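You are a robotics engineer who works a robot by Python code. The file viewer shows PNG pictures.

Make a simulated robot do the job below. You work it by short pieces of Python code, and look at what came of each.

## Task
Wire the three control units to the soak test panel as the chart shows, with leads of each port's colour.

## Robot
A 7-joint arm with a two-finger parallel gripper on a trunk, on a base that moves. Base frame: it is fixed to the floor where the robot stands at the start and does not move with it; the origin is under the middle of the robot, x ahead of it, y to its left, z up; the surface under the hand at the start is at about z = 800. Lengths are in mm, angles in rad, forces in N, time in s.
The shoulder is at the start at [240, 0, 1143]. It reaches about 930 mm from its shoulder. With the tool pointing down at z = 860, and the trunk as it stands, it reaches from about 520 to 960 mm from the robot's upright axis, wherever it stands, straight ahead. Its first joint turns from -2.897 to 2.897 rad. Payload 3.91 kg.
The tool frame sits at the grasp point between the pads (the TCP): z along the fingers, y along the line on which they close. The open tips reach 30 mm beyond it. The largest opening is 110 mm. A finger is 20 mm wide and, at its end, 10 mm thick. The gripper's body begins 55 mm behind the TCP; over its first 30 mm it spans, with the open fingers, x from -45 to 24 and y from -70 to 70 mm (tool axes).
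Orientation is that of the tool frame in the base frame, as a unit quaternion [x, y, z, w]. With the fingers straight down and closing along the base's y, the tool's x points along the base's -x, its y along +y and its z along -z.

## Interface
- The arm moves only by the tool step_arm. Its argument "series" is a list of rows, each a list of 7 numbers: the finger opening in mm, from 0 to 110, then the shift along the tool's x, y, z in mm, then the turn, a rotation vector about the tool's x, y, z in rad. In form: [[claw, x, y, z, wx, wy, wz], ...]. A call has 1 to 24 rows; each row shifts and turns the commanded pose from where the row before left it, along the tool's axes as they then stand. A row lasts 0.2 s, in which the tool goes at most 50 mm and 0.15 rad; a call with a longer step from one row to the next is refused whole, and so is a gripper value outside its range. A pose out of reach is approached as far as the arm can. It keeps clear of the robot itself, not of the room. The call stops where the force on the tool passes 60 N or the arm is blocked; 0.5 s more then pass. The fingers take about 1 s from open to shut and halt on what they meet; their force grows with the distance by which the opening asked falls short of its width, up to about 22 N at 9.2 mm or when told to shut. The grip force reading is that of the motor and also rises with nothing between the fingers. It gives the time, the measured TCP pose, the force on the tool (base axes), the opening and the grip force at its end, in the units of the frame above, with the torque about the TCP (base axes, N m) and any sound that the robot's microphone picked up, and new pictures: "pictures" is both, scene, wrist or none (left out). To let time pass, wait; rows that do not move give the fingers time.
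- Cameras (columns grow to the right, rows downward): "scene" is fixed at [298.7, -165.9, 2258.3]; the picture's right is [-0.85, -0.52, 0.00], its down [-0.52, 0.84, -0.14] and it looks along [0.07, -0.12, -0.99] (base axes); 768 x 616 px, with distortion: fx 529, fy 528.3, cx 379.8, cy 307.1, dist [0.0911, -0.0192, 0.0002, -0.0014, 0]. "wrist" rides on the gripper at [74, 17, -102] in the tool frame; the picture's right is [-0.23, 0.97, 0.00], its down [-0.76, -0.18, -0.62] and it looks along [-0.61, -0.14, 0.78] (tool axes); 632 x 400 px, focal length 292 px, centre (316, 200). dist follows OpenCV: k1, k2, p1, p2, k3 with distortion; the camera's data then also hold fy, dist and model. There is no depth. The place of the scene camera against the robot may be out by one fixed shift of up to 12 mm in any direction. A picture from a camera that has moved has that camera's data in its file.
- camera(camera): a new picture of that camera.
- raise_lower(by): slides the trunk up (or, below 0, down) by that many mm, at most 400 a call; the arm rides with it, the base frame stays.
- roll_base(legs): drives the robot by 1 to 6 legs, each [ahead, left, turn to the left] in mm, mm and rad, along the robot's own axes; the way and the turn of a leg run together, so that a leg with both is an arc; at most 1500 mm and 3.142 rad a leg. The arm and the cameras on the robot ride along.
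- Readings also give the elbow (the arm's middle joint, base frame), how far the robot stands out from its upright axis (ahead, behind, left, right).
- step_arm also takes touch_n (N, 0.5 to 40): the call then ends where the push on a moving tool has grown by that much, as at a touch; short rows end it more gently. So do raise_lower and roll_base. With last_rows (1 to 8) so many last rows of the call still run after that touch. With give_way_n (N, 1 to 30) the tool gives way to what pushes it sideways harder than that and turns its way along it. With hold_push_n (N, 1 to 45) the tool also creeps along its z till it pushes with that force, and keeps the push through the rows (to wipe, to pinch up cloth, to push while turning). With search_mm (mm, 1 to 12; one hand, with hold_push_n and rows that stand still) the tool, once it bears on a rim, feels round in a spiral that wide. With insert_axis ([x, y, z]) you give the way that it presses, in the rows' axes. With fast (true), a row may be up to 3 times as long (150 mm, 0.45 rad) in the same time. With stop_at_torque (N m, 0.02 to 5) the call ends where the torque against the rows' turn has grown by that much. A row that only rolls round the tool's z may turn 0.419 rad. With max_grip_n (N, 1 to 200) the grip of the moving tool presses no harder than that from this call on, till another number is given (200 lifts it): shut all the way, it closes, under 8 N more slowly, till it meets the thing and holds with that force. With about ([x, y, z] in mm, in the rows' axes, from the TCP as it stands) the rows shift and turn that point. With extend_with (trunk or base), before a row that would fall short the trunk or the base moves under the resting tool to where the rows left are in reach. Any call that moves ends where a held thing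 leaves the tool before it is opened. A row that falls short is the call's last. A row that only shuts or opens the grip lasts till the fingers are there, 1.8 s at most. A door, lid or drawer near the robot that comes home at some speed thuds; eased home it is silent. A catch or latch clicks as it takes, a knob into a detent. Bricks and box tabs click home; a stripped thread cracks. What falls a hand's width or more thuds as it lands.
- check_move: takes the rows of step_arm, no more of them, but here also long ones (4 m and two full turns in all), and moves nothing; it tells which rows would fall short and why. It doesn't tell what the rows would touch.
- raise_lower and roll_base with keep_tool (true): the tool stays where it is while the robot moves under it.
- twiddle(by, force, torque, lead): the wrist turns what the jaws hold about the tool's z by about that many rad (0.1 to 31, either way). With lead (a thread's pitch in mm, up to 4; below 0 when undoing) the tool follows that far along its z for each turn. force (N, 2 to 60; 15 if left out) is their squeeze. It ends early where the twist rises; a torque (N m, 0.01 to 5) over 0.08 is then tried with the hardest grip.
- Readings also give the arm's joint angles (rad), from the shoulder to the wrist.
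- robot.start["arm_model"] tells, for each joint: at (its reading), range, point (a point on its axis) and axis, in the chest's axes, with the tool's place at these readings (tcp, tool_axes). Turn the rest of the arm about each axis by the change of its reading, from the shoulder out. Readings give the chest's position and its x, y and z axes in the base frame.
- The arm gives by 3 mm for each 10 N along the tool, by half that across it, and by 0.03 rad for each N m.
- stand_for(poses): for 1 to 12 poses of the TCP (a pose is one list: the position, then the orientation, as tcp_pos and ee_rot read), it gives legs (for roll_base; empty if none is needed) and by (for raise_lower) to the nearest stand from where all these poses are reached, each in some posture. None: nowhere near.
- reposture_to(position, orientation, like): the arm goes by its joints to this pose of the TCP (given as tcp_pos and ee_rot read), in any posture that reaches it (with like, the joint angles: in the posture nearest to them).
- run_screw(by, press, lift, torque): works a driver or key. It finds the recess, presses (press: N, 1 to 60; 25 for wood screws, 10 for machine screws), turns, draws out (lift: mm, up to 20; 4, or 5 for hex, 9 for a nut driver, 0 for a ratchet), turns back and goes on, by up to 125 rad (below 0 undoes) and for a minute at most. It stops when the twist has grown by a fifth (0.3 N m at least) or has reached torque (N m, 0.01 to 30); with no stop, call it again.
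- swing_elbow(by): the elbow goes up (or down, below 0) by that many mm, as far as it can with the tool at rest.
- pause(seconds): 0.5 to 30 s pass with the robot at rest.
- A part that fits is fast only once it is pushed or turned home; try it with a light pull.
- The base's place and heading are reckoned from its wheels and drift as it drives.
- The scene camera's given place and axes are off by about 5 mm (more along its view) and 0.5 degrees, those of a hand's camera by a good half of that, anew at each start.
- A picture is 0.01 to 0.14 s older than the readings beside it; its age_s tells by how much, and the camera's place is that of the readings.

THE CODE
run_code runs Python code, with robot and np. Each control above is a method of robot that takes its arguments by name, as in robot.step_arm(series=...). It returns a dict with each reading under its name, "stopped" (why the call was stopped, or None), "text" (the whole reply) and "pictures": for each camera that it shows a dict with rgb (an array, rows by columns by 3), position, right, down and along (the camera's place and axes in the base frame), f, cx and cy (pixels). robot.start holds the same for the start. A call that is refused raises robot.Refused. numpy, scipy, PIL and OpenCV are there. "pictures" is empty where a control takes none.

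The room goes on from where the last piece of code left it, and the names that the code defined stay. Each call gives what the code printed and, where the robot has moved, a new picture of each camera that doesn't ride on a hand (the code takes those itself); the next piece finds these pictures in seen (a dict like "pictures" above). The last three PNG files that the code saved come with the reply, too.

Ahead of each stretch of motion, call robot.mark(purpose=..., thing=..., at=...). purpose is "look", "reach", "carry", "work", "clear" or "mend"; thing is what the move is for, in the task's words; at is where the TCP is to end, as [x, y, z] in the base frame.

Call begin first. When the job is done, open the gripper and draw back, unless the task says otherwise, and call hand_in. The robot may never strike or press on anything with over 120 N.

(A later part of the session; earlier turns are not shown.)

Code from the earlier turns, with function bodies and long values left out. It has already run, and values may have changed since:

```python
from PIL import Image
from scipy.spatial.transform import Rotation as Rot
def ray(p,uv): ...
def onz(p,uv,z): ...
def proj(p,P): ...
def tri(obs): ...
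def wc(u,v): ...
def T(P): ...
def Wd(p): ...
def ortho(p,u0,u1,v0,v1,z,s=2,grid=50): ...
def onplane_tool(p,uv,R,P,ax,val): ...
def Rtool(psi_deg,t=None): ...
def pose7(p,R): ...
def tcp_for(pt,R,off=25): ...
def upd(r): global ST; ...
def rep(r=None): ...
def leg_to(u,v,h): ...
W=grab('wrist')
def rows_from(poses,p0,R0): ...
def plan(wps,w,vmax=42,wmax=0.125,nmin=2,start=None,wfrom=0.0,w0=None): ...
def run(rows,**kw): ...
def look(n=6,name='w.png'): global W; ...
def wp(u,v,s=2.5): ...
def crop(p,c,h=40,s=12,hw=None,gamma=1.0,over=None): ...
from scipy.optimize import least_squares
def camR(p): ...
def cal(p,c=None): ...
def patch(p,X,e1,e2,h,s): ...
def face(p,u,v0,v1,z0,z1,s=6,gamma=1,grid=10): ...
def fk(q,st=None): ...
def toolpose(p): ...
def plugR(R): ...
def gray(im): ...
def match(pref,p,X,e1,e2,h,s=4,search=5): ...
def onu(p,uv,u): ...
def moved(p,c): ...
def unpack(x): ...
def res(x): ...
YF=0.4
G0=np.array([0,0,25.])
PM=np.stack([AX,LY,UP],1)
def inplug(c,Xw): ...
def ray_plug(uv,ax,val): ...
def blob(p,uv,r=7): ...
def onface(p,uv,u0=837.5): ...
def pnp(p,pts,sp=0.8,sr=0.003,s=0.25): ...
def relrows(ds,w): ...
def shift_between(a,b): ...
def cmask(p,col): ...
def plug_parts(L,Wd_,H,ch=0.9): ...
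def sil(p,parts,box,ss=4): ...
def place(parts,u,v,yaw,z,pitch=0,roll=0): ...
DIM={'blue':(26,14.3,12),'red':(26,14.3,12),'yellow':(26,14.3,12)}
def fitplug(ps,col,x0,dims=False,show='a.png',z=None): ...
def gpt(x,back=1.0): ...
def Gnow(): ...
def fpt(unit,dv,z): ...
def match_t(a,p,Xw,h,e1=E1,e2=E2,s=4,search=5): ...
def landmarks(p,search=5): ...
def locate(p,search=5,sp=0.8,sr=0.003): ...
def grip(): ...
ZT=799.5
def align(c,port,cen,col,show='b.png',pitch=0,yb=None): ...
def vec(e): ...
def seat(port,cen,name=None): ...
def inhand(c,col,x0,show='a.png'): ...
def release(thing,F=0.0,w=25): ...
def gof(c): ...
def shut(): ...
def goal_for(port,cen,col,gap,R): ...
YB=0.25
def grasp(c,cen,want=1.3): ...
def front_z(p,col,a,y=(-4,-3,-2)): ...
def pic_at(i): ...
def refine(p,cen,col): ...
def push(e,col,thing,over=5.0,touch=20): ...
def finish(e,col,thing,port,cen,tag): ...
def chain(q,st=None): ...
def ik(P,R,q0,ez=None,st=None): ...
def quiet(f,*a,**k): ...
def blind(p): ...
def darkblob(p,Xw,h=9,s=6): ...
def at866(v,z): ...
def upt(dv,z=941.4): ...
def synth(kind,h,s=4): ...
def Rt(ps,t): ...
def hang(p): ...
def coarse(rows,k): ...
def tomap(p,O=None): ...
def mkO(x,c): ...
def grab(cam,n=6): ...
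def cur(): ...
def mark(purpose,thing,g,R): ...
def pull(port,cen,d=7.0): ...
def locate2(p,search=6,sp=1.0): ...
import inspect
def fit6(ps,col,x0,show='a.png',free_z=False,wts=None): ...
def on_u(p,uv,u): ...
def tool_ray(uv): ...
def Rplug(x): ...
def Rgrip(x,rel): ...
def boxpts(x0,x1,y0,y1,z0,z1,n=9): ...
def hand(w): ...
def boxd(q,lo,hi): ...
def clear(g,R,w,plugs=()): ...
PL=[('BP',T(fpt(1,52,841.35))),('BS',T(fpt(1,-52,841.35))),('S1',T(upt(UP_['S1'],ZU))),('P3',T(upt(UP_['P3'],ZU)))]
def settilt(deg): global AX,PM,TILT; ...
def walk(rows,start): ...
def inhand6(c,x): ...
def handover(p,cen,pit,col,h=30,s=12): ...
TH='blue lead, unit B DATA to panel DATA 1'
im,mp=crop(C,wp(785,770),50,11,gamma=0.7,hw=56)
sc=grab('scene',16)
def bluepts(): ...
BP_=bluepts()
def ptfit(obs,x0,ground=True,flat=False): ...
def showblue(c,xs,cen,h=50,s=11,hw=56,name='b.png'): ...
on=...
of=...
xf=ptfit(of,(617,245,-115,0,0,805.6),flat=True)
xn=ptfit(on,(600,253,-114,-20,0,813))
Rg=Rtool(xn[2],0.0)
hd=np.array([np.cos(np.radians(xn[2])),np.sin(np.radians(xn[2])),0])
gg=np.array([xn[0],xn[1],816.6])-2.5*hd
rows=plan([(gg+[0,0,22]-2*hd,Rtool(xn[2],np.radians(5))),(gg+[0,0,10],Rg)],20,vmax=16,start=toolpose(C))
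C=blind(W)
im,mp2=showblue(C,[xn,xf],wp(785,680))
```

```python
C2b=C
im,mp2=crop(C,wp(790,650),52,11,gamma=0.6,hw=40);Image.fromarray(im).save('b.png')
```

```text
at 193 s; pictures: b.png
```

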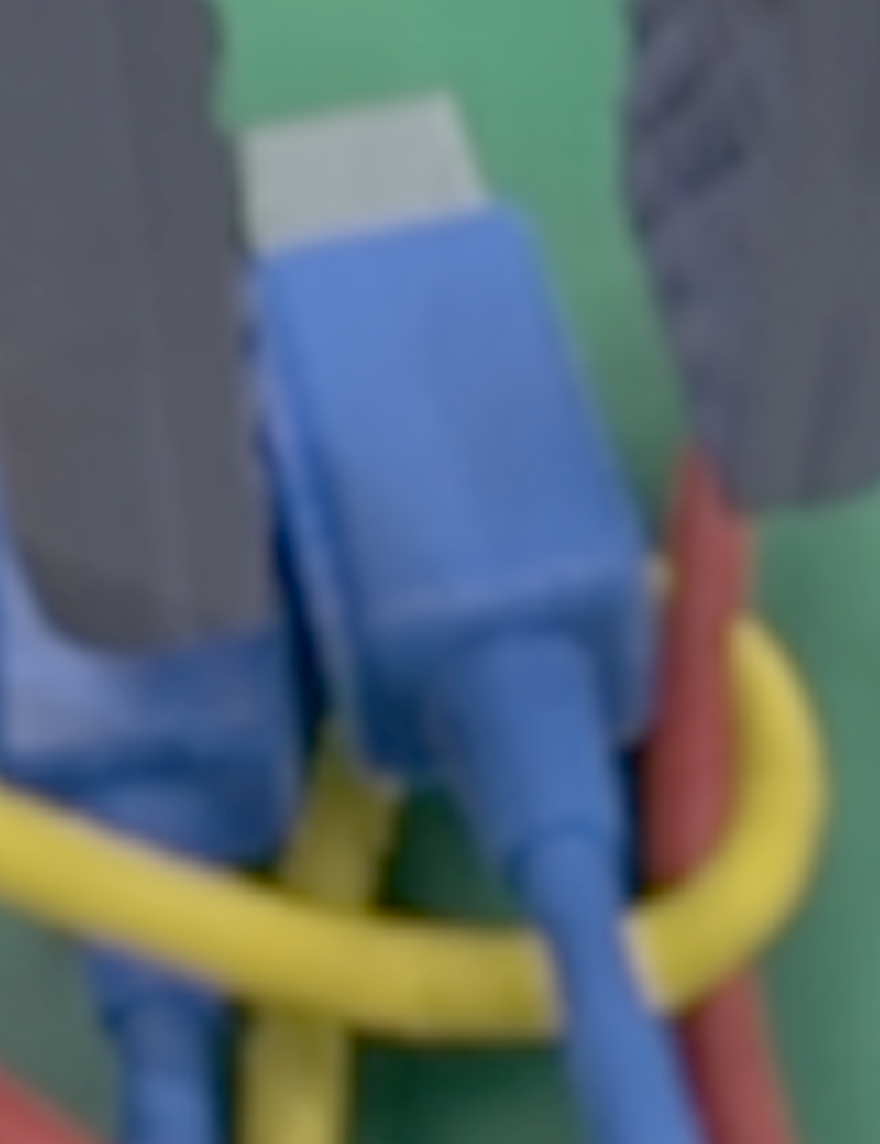

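```python
on2=[(C,k,np.array(mp2(*q)),s) for k,q,s in [('rl',(350,622),.8),('rr',(640,560),.8),('fr',(520,200),.6),('fl',(262,255),.8),('cr',(452,92),.4),('cl',(235,133),.8),('rel',(562,860),.6),('br',(645,738),1.),('bl',(365,790),1.)]]
xn2=ptfit(on2,xn)
P,R=toolpose(C)
hd=np.array([np.cos(np.radians(xn2[2])),np.sin(np.radians(xn2[2])),0])
gg=np.array([xn2[0],xn2[1],816.4])-2.5*hd;d=gg-gof(C);print(gg,d)
r=run(relrows([np.array([d[0],d[1],-3.5]),np.array([0,0,-3.]),np.array([0,0,d[2]+6.5+1.5]),np.array([0,0,-1.5])],20),touch_n=2.5)
look(8);C=blind(W);print(gof(C))
im,mp3=showblue(C,[xn2],wp(790,620),h=46,hw=40)
```

```text
[ 602.15  256.74 -113.34  -12.58   -0.76  809.1 ] sd [0.23 0.33 0.45 0.82 1.63 0.61] rms 0.92 lowest 799.8
[603.14 259.03 816.4 ] [ -0.32   0.31 -10.73]
stopped: stopped in row 4: the force on the tool changed by as much as was asked; the commanded pose now lies on the row's line, as far along as the tool got | t 195.0 tcp(T) [603.25 258.9  842.  ] grip pt [603.19 258.83 817.  ] yaw -112.92 pitch -12.79 roll -0.07 F(T) [-0.29  0.9  -0.2 ] tq [ 0.01 -0.02  0.01] w 20.1 gf 0.0
   q [-0.81, 1.628, 1.861, 2.072, -1.485, -1.286, 0.705] elbow [ 470.63  586.97 1148.9 ]
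    ["joints allow a turn about the tool's z of: [2.269, -3.665]", "stopped in row 4: the force on the tool changed by as much as was asked; the commanded pose now lies on the row's line, as far along as the tool got"]
G readings [[603.19 258.83 817.56]
 [608.1  268.71 817.71]
 [607.95 267.04 818.08]]
[603.19 258.83 817.86]
at 195 s; pictures: scene, w.png, b.png
```

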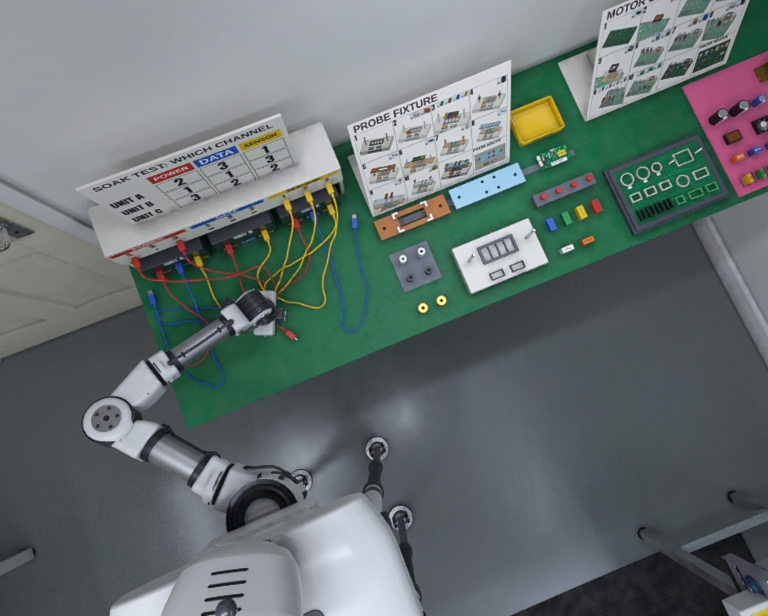

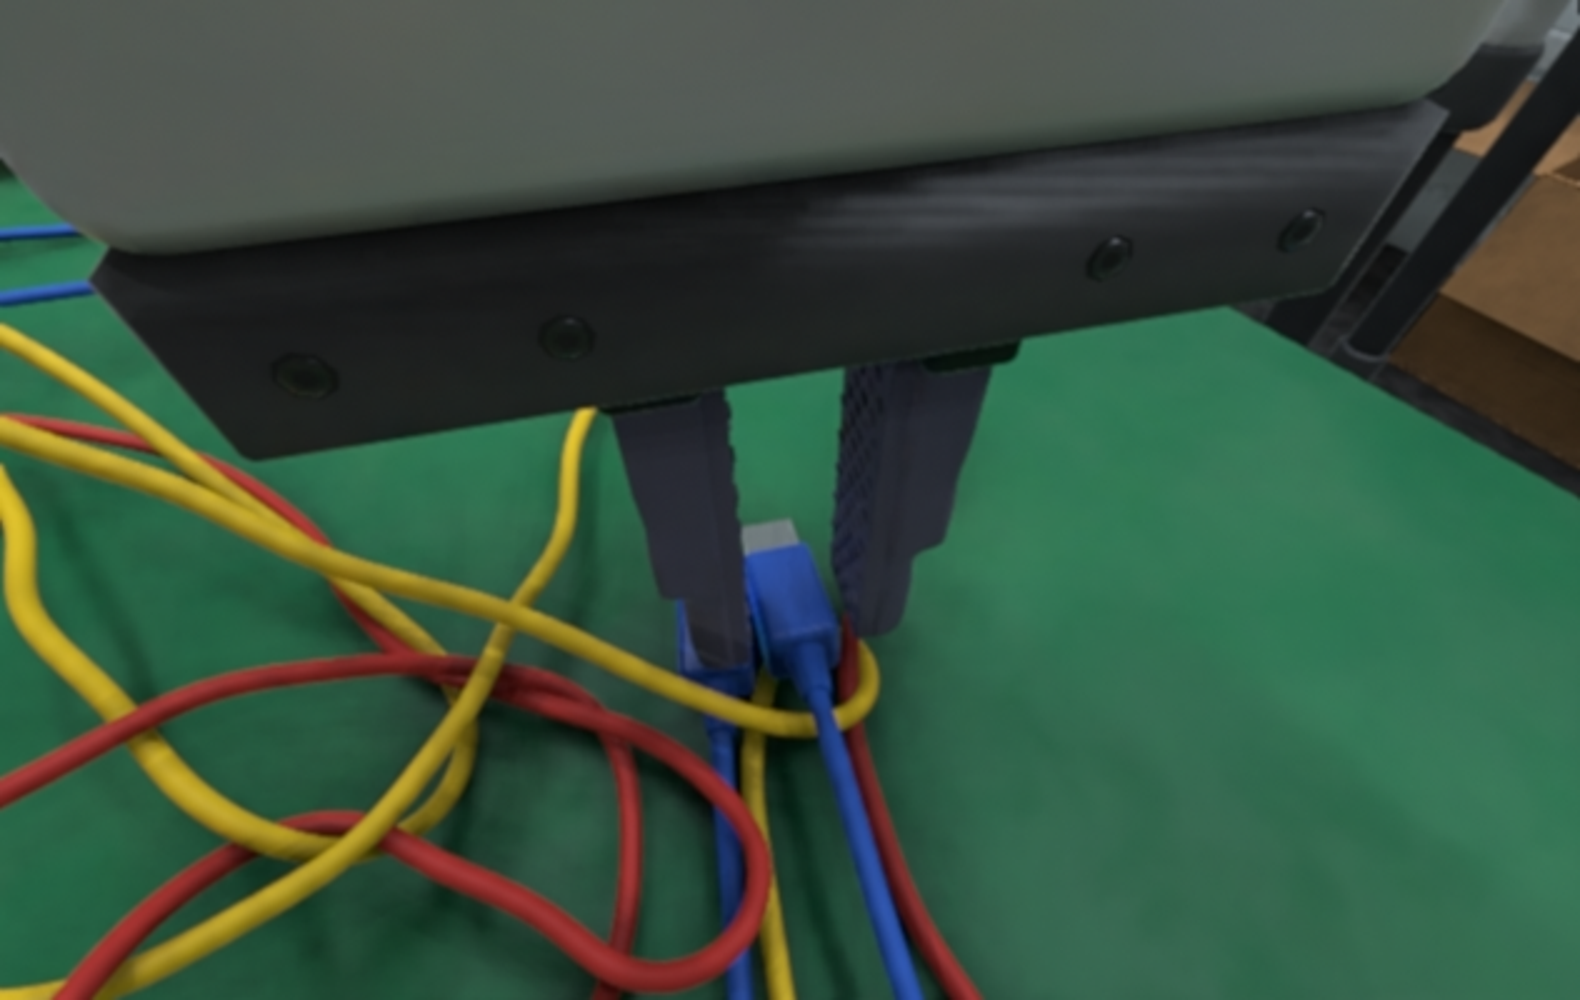

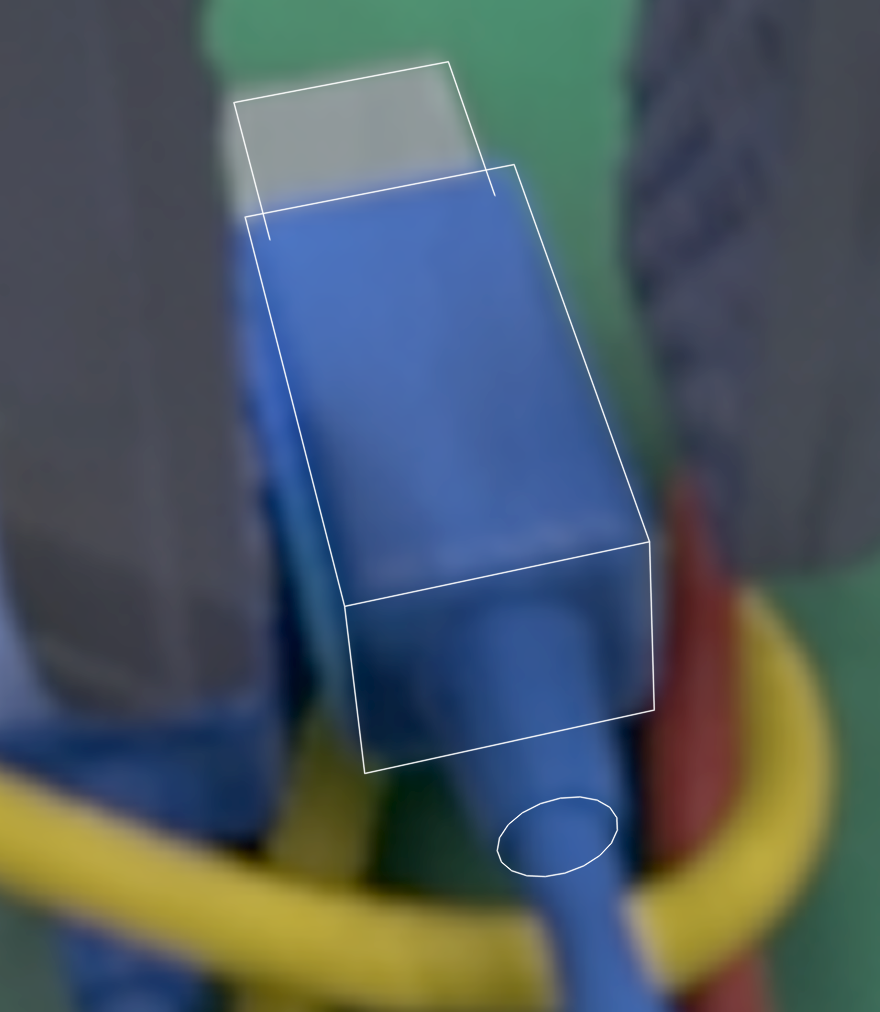

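```python
Wopen=W;print(inhand6(C,xn2))
r=upd(robot.step_arm(series=[[20,0,0,0.5,0,0,0],[0,0,0,0,0,0,0]]));rep(r)
look(8);CG=blind(W);print(gof(CG))
def handblue(p,cen,pit,h=46,hw=40,s=11):
    P,R=toolpose(p);Mp=Rot.from_euler('y',-pit,degrees=True).as_matrix().T;c0=np.array(cen);L,Wb,H=26,14,12
    def w_(q): return [P+R@(G0+PM@k) for k in np.array(q)@Mp+c0]
    e=[[(-L/2,-Wb/2,H/2),(L/2,-Wb/2,H/2),(L/2,Wb/2,H/2),(-L/2,Wb/2,H/2),(-L/2,-Wb/2,H/2),(-L/2,-Wb/2,-H/2),(-L/2,Wb/2,-H/2),(-L/2,Wb/2,H/2)],[(13,5.9,4.1),(24,5.9,4.1),(24,-5.9,4.1),(13,-5.9,4.1)],[(-23,2.7*np.cos(a),2.7*np.sin(a)) for a in np.linspace(0,6.283,20)]]
    return crop(p,wp(790,620),h,s,gamma=0.6,hw=hw,over=[(w_(q),(255,255,255)) for q in e])[0]
HC=np.array([4.1,YB,-7.1]);HP=0.2
Image.fromarray(np.hstack([handblue(Wopen,HC,HP),handblue(W,HC,HP)])).save('b.png')
```

```text
centre [ 4.21 -0.13 -8.03] yaw -0.4 pitch 0.2 roll -0.6
(array([ 4.21, -0.13, -8.03]), np.float64(0.20141436373438612))
stopped: None | t 195.8 tcp(T) [604.49 259.99 841.93] grip pt [604.47 259.88 816.93] yaw -112.89 pitch -12.74 roll 0.05 F(T) [1.09 0.54 3.8 ] tq [-0.04 -0.01  0.03] w 14.2 gf 21.9
   q [-0.81, 1.628, 1.861, 2.072, -1.484, -1.285, 0.705] elbow [ 470.63  586.97 1148.9 ]
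    ["joints allow a turn about the tool's z of: [2.269, -3.665]"]
G readings [[604.47 259.88 817.49]
 [608.55 268.62 817.71]
 [608.19 267.01 818.23]]
[604.47 259.88 817.92]
at 196 s; pictures: scene, w.png, b.png
```

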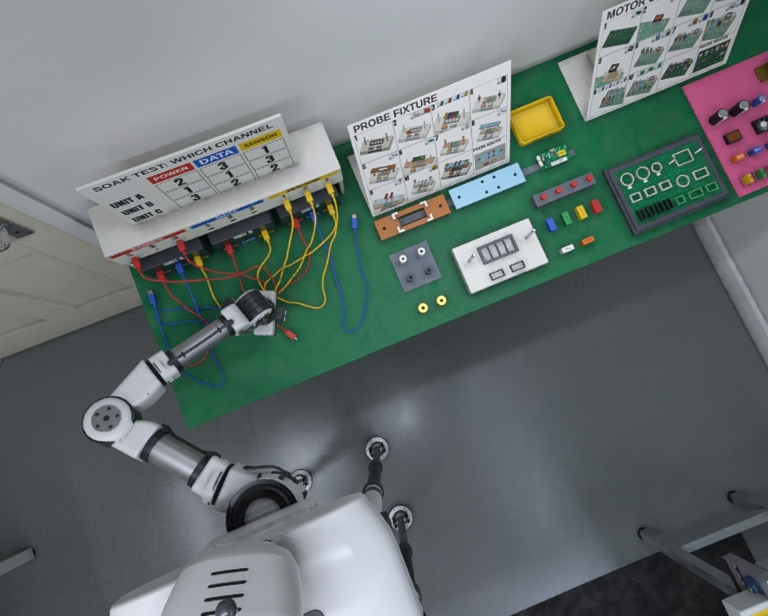

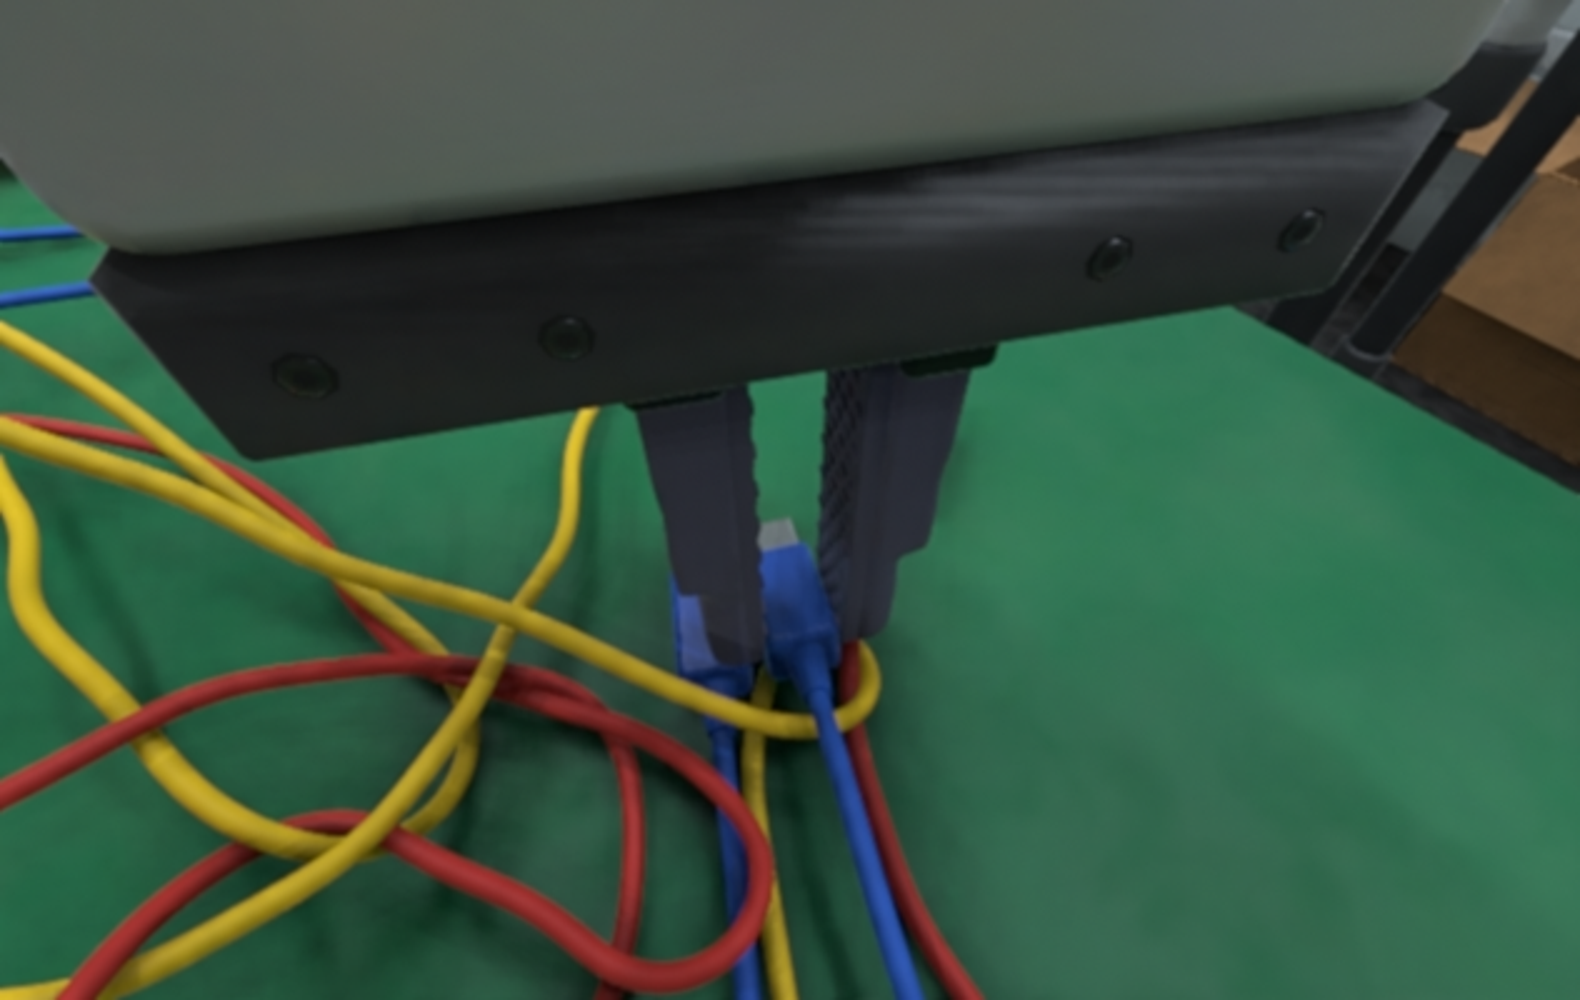

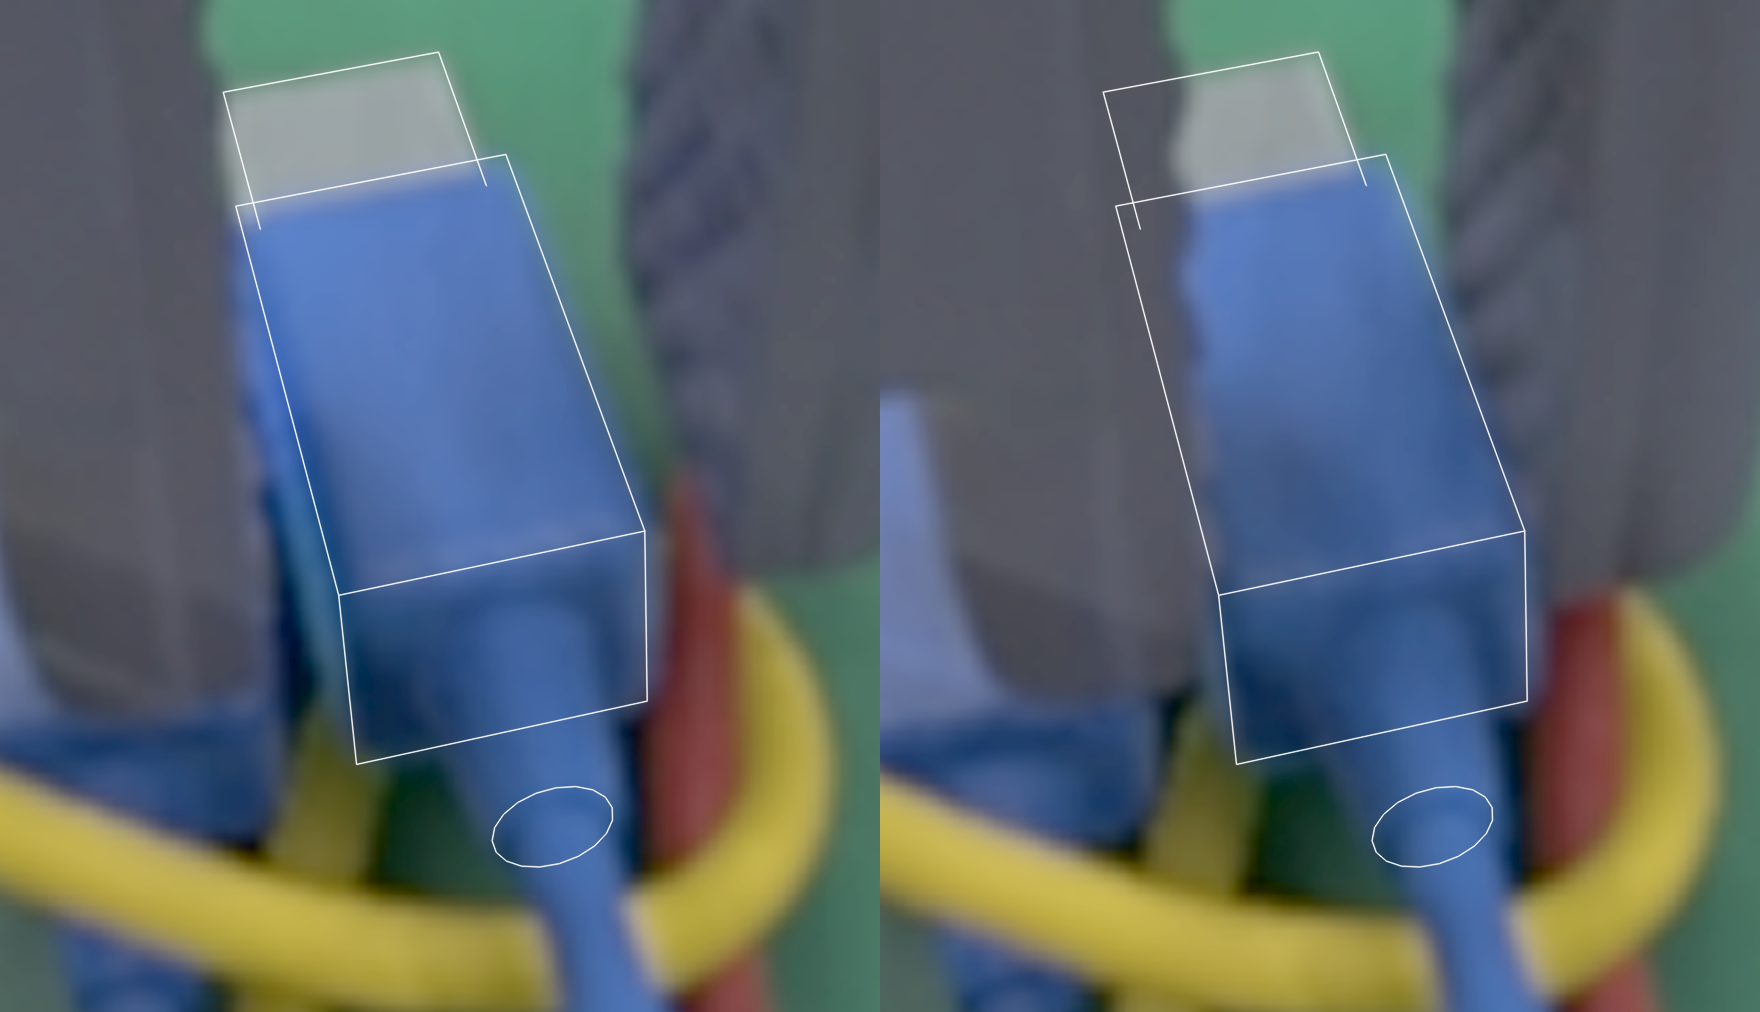

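```python
HC=np.array([3.95,YB,-7.2]);HP=0.2
port=fpt(1,0,841.35);R=Rtool(YF);g=goal_for(port,HC,'blue',8,R);print(g)
mark('carry',TH,g,R)
g0=gof(CG);Rs=toolpose(CG)[1]
rows=plan([(g0+[0,1,22],Rs),(np.array([612,268,872.]),Rtool(-98,np.radians(6)))],0,vmax=22,start=toolpose(CG));print(len(rows))
r=run(rows)
look(8);C=blind(W)
Image.fromarray(handblue(W,HC,HP)).save('b.png')
```

```text
[800.22 247.19 848.55]
6
stopped: None | t 197.2 tcp(T) [610.   268.66 895.62] grip pt [609.55 266.13 870.75] yaw -98.10 pitch -7.10 roll -0.20 F(T) [ 0.45 -0.79 -0.1 ] tq [0.02 0.03 0.02] w 14.2 gf 22.0
   q [-0.906, 1.66, 1.73, 2.08, -1.63, -1.304, 0.555] elbow [ 448.32  610.95 1166.1 ]
    ["joints allow a turn about the tool's z of: [2.443, -3.491]"]
G readings [[609.55 266.13 871.31]
 [614.58 275.89 871.24]
 [614.91 277.66 871.64]]
at 197 s; pictures: scene, w.png, b.png
```

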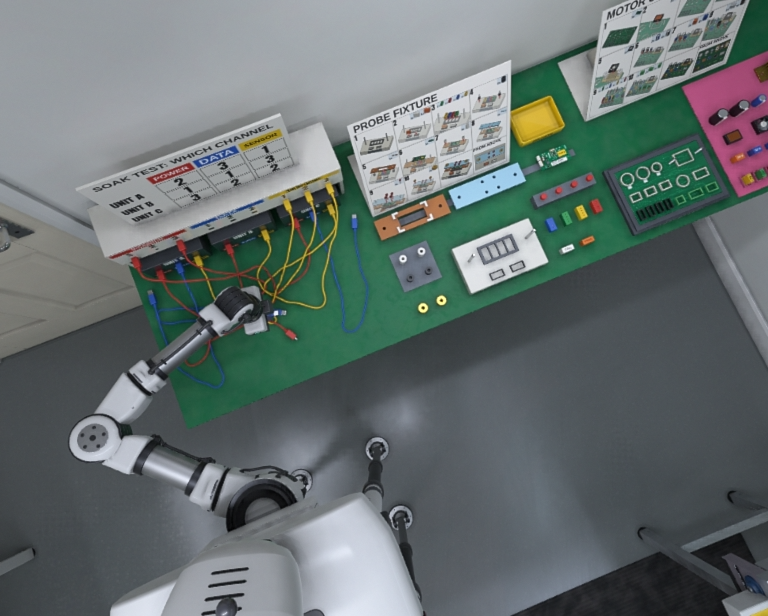

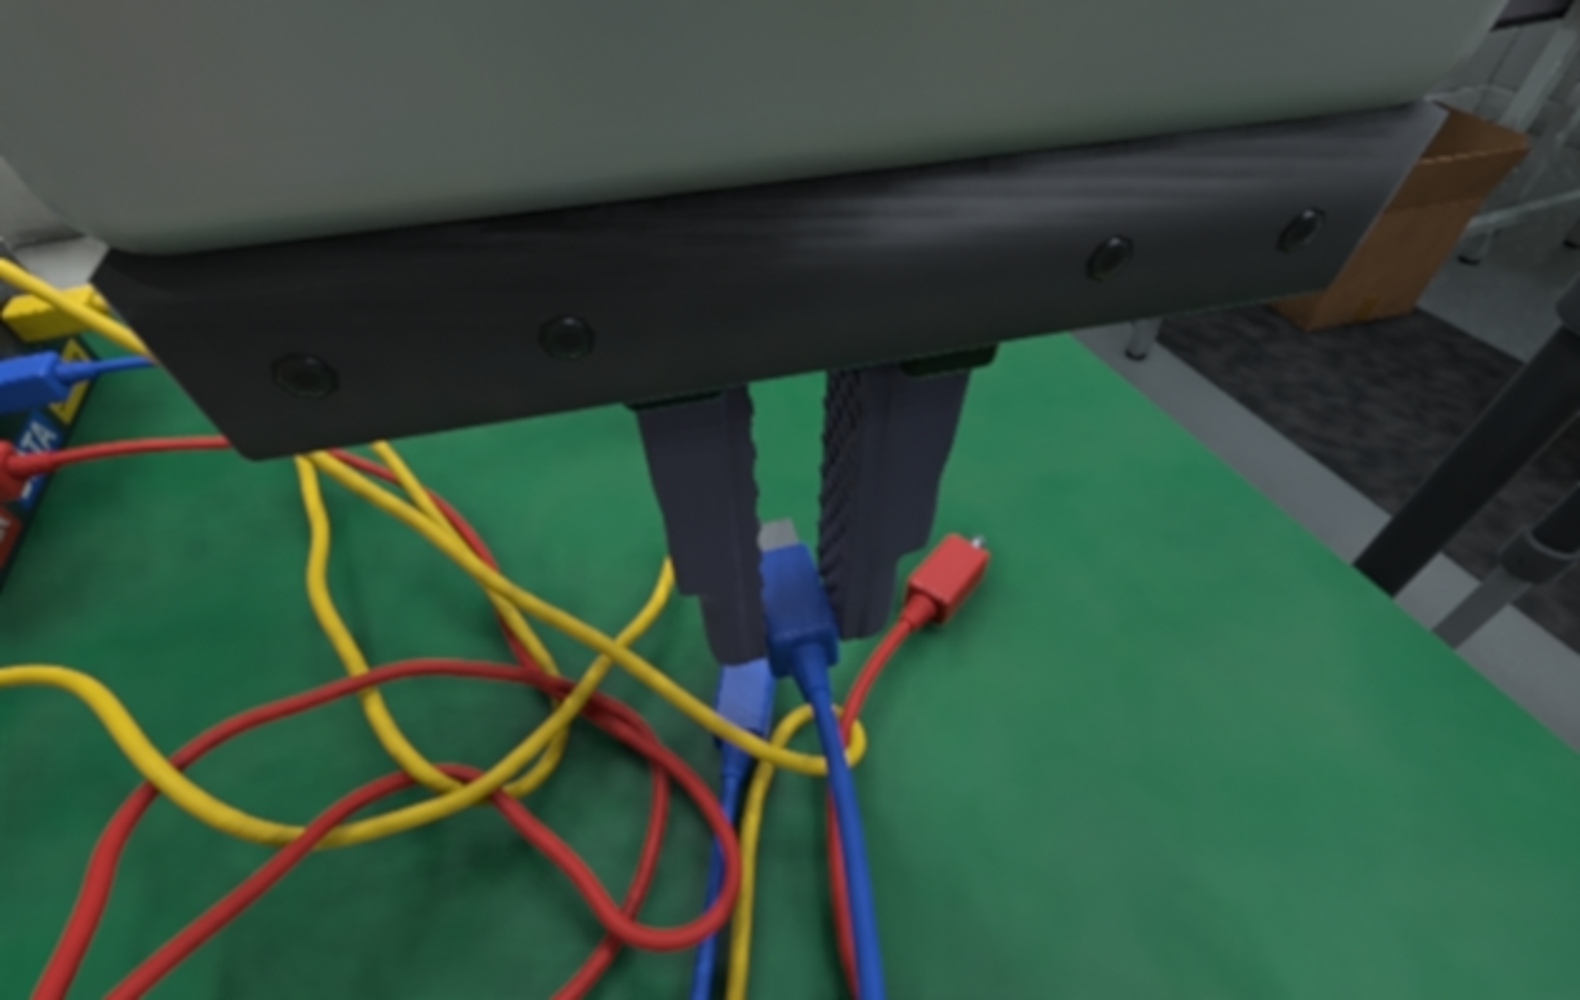

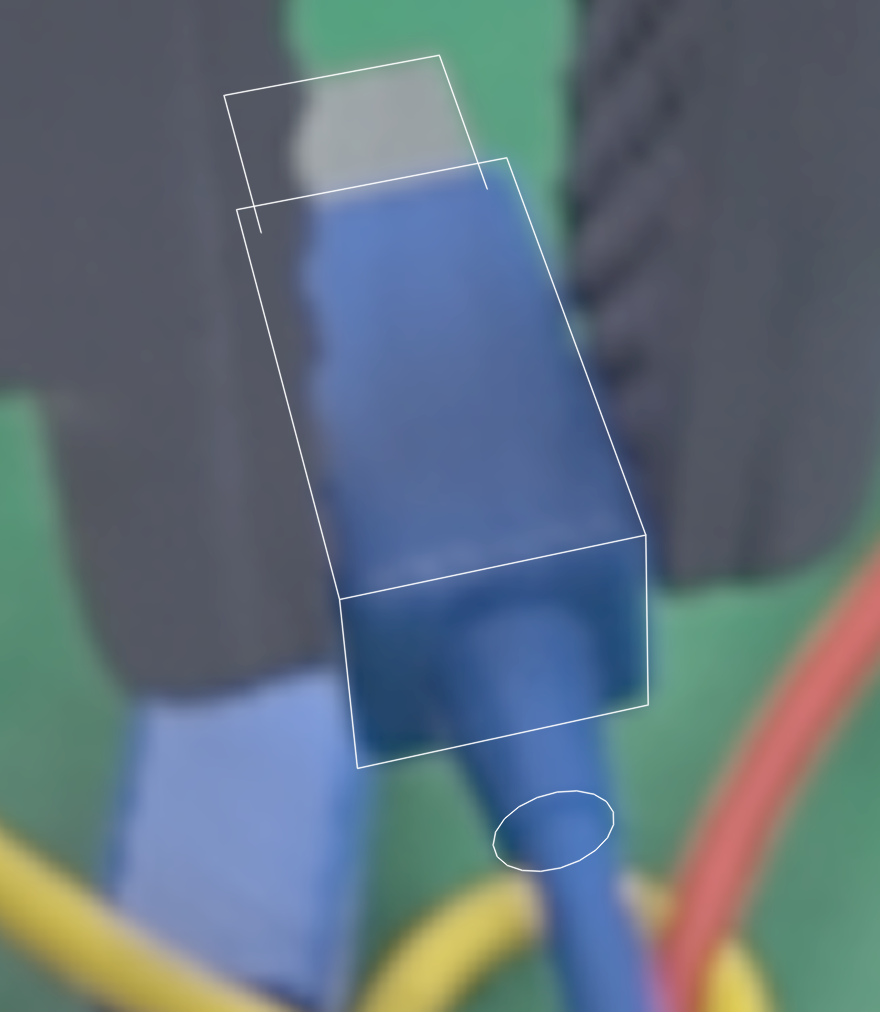

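```python
wps=[(np.array([680,272,916.]),Rtool(-52,np.radians(10))),(np.array([770,253,906.]),Rtool(-8)),(g+[-9,0.5,14],R),(g,R)]
rows=plan(wps,0,vmax=34,wmax=0.135,start=toolpose(C));print(len(rows))
print([min(clear(g_,R_,14,PL).values(),key=lambda s:float(s.split()[1])) for g_,R_,w_ in walk(rows,toolpose(C))])
r=run(rows)
look(8);C=locate(W,9,2.5)
e=align(C,port,HC,'blue',pitch=HP)
Image.fromarray(handblue(W,HC,HP)).save('a.png')
```

```text
16
['bench 70', 'bench 79', 'bench 89', 'bench 98', 'bench 104', 'bench 108', 'panel 107', 'panel 99', 'panel 92', 'panel 84', 'panel 77', 'panel 64', 'panel 53', 'BP 37', 'units 28', 'units 24']
stopped: None | t 200.7 tcp(T) [798.33 249.72 871.46] grip pt [804.12 249.74 847.14] yaw 0.18 pitch 0.38 roll -0.01 F(T) [-0.62  0.17 -0.2 ] tq [-0.02 -0.04 -0.04] w 14.3 gf 22.0
   q [-0.586, 1.623, 1.801, 1.538, -1.433, -1.21, -1.002] elbow [ 518.81  517.41 1148.8 ]
    ["joints allow a turn about the tool's z of: [4.014, -3.491]"]
['C69', 'C52', 'C-17', 'B34', 'A-68']
pnp shift [-0.3  -2.36  0.6 ] rot [ 0.1  -0.    0.17] res [0.15 0.06 0.15 0.17 0.13]
G [803.66 248.03 848.15] to go (in, left, up): [ 4.5  -0.79  0.11]
at 201 s; pictures: scene, w.png, b.png, a.png
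```

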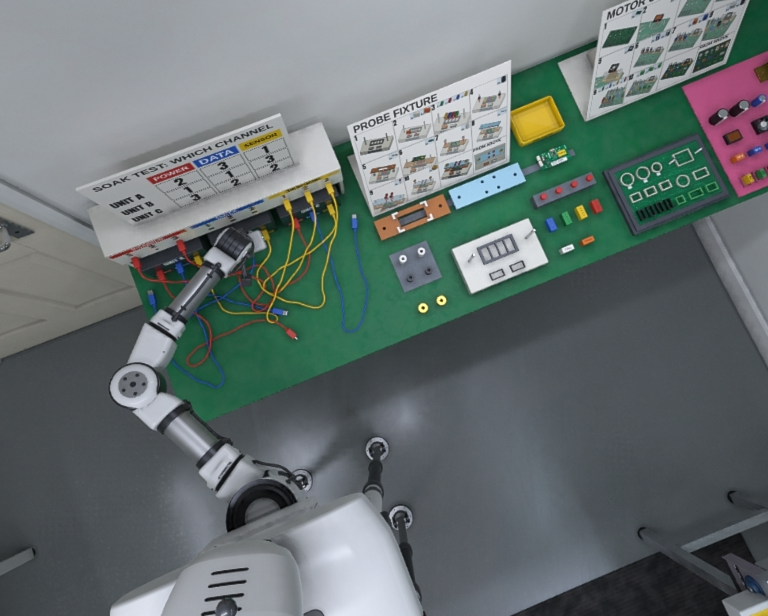

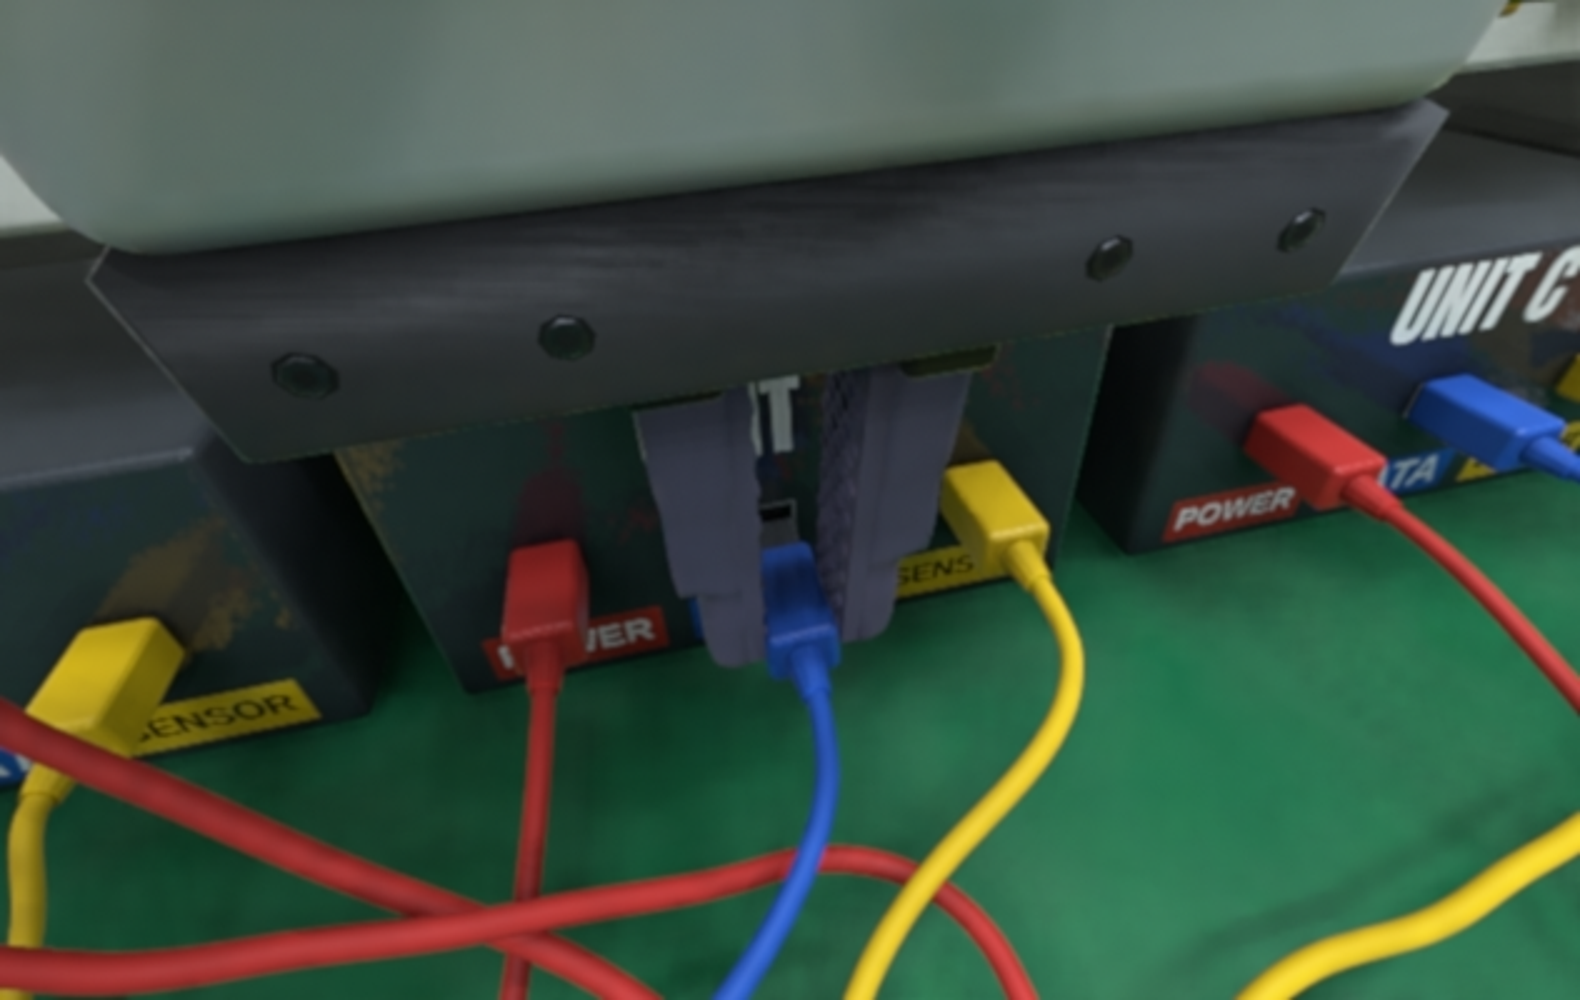

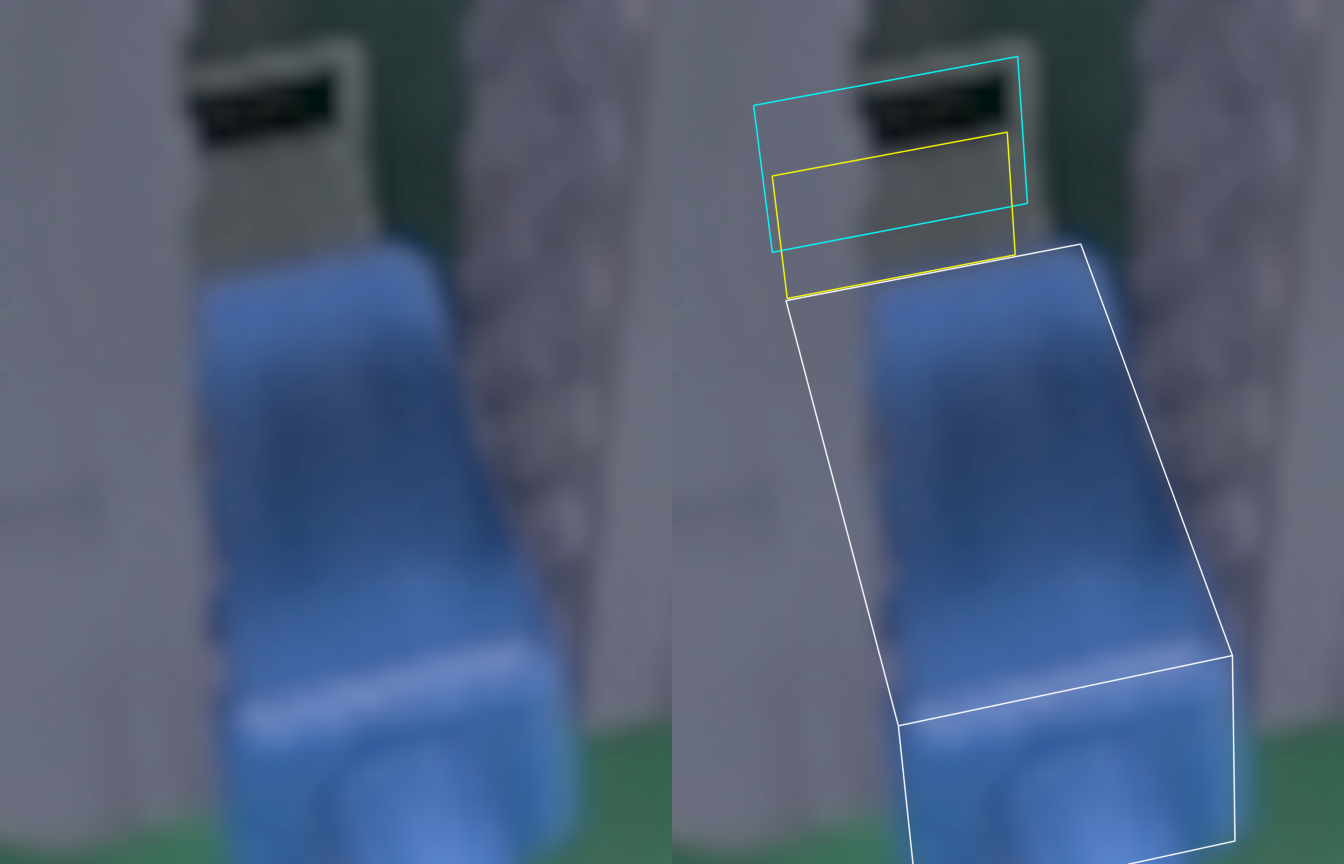

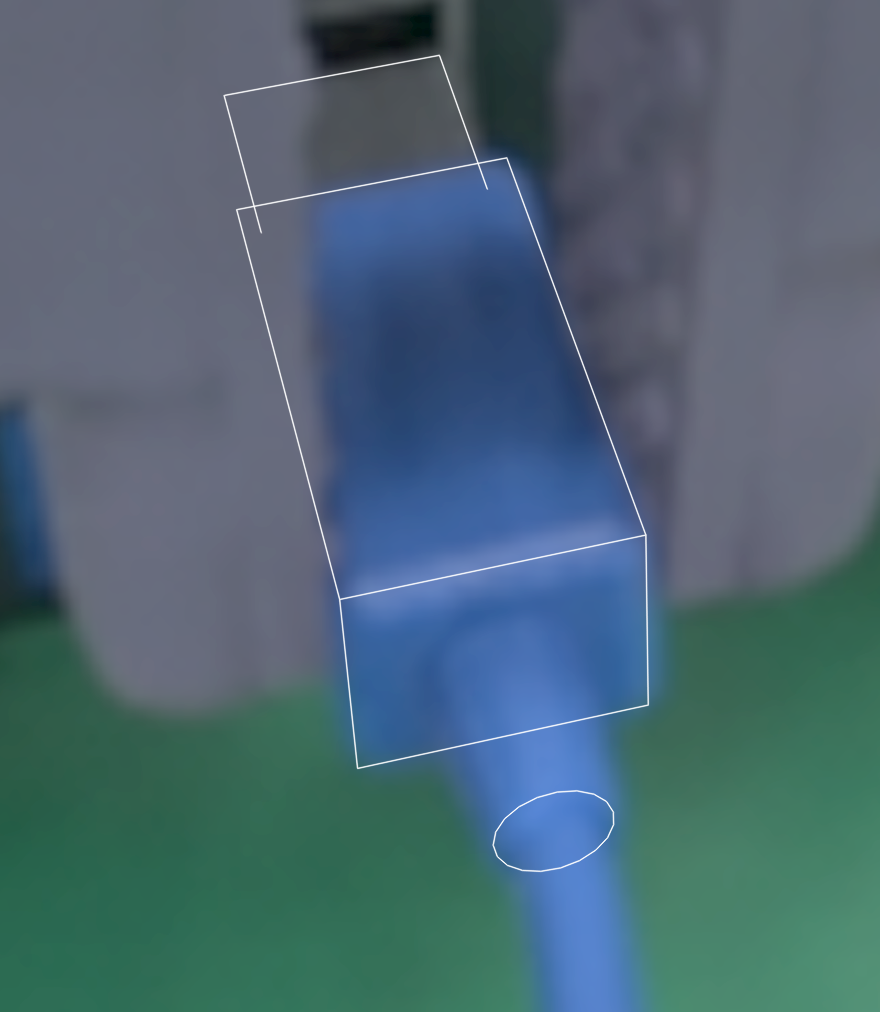

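```python
C,F=finish(np.array([e[0],-0.5,0.05]),'blue',TH,port,HC,'BD')
Image.fromarray(handblue(W,HC,HP)).save('a.png')
sc=grab('scene',10)
Image.fromarray(ortho(sc,430,900,-160,620,803,1.9,50)).save('s.png')
```

```text
stopped: None | t 203.1 tcp(T) [814.67 248.59 872.36] grip pt [819.85 248.65 847.91] yaw 0.19 pitch -1.03 roll 0.10 F(T) [-16.34   1.25   1.  ] tq [0.03 0.57 0.02] w 14.2 gf 22.4
   q [-0.545, 1.632, 1.803, 1.449, -1.487, -1.223, -0.941] elbow [ 525.73  508.71 1148.8 ]
    ["joints allow a turn about the tool's z of: [3.84, -2.094]", 'heard: snap']
stopped: None | t 203.7 tcp(T) [813.13 247.55 871.68] grip pt [818.82 247.58 847.33] yaw 0.28 pitch 0.16 roll -0.01 F(T) [0.6  0.19 0.9 ] tq [0.02 0.04 0.  ] w 14.2 gf 22.1
   q [-0.557, 1.634, 1.803, 1.475, -1.463, -1.21, -0.963] elbow [ 525.76  512.07 1149.3 ]
    ["joints allow a turn about the tool's z of: [3.84, -2.094]"]
['C69', 'C-17', 'B34', 'A-68']
pnp shift [-0.84 -0.79  1.65] rot [ 0.19 -0.02  0.1 ] res [0.19 0.15 0.2  0.19]
port in plug frame [18.11  0.21 -7.65]  body-to-face gap 1.16
pull force 0.6
at 204 s; pictures: scene, w.png, a.png, s.png
```

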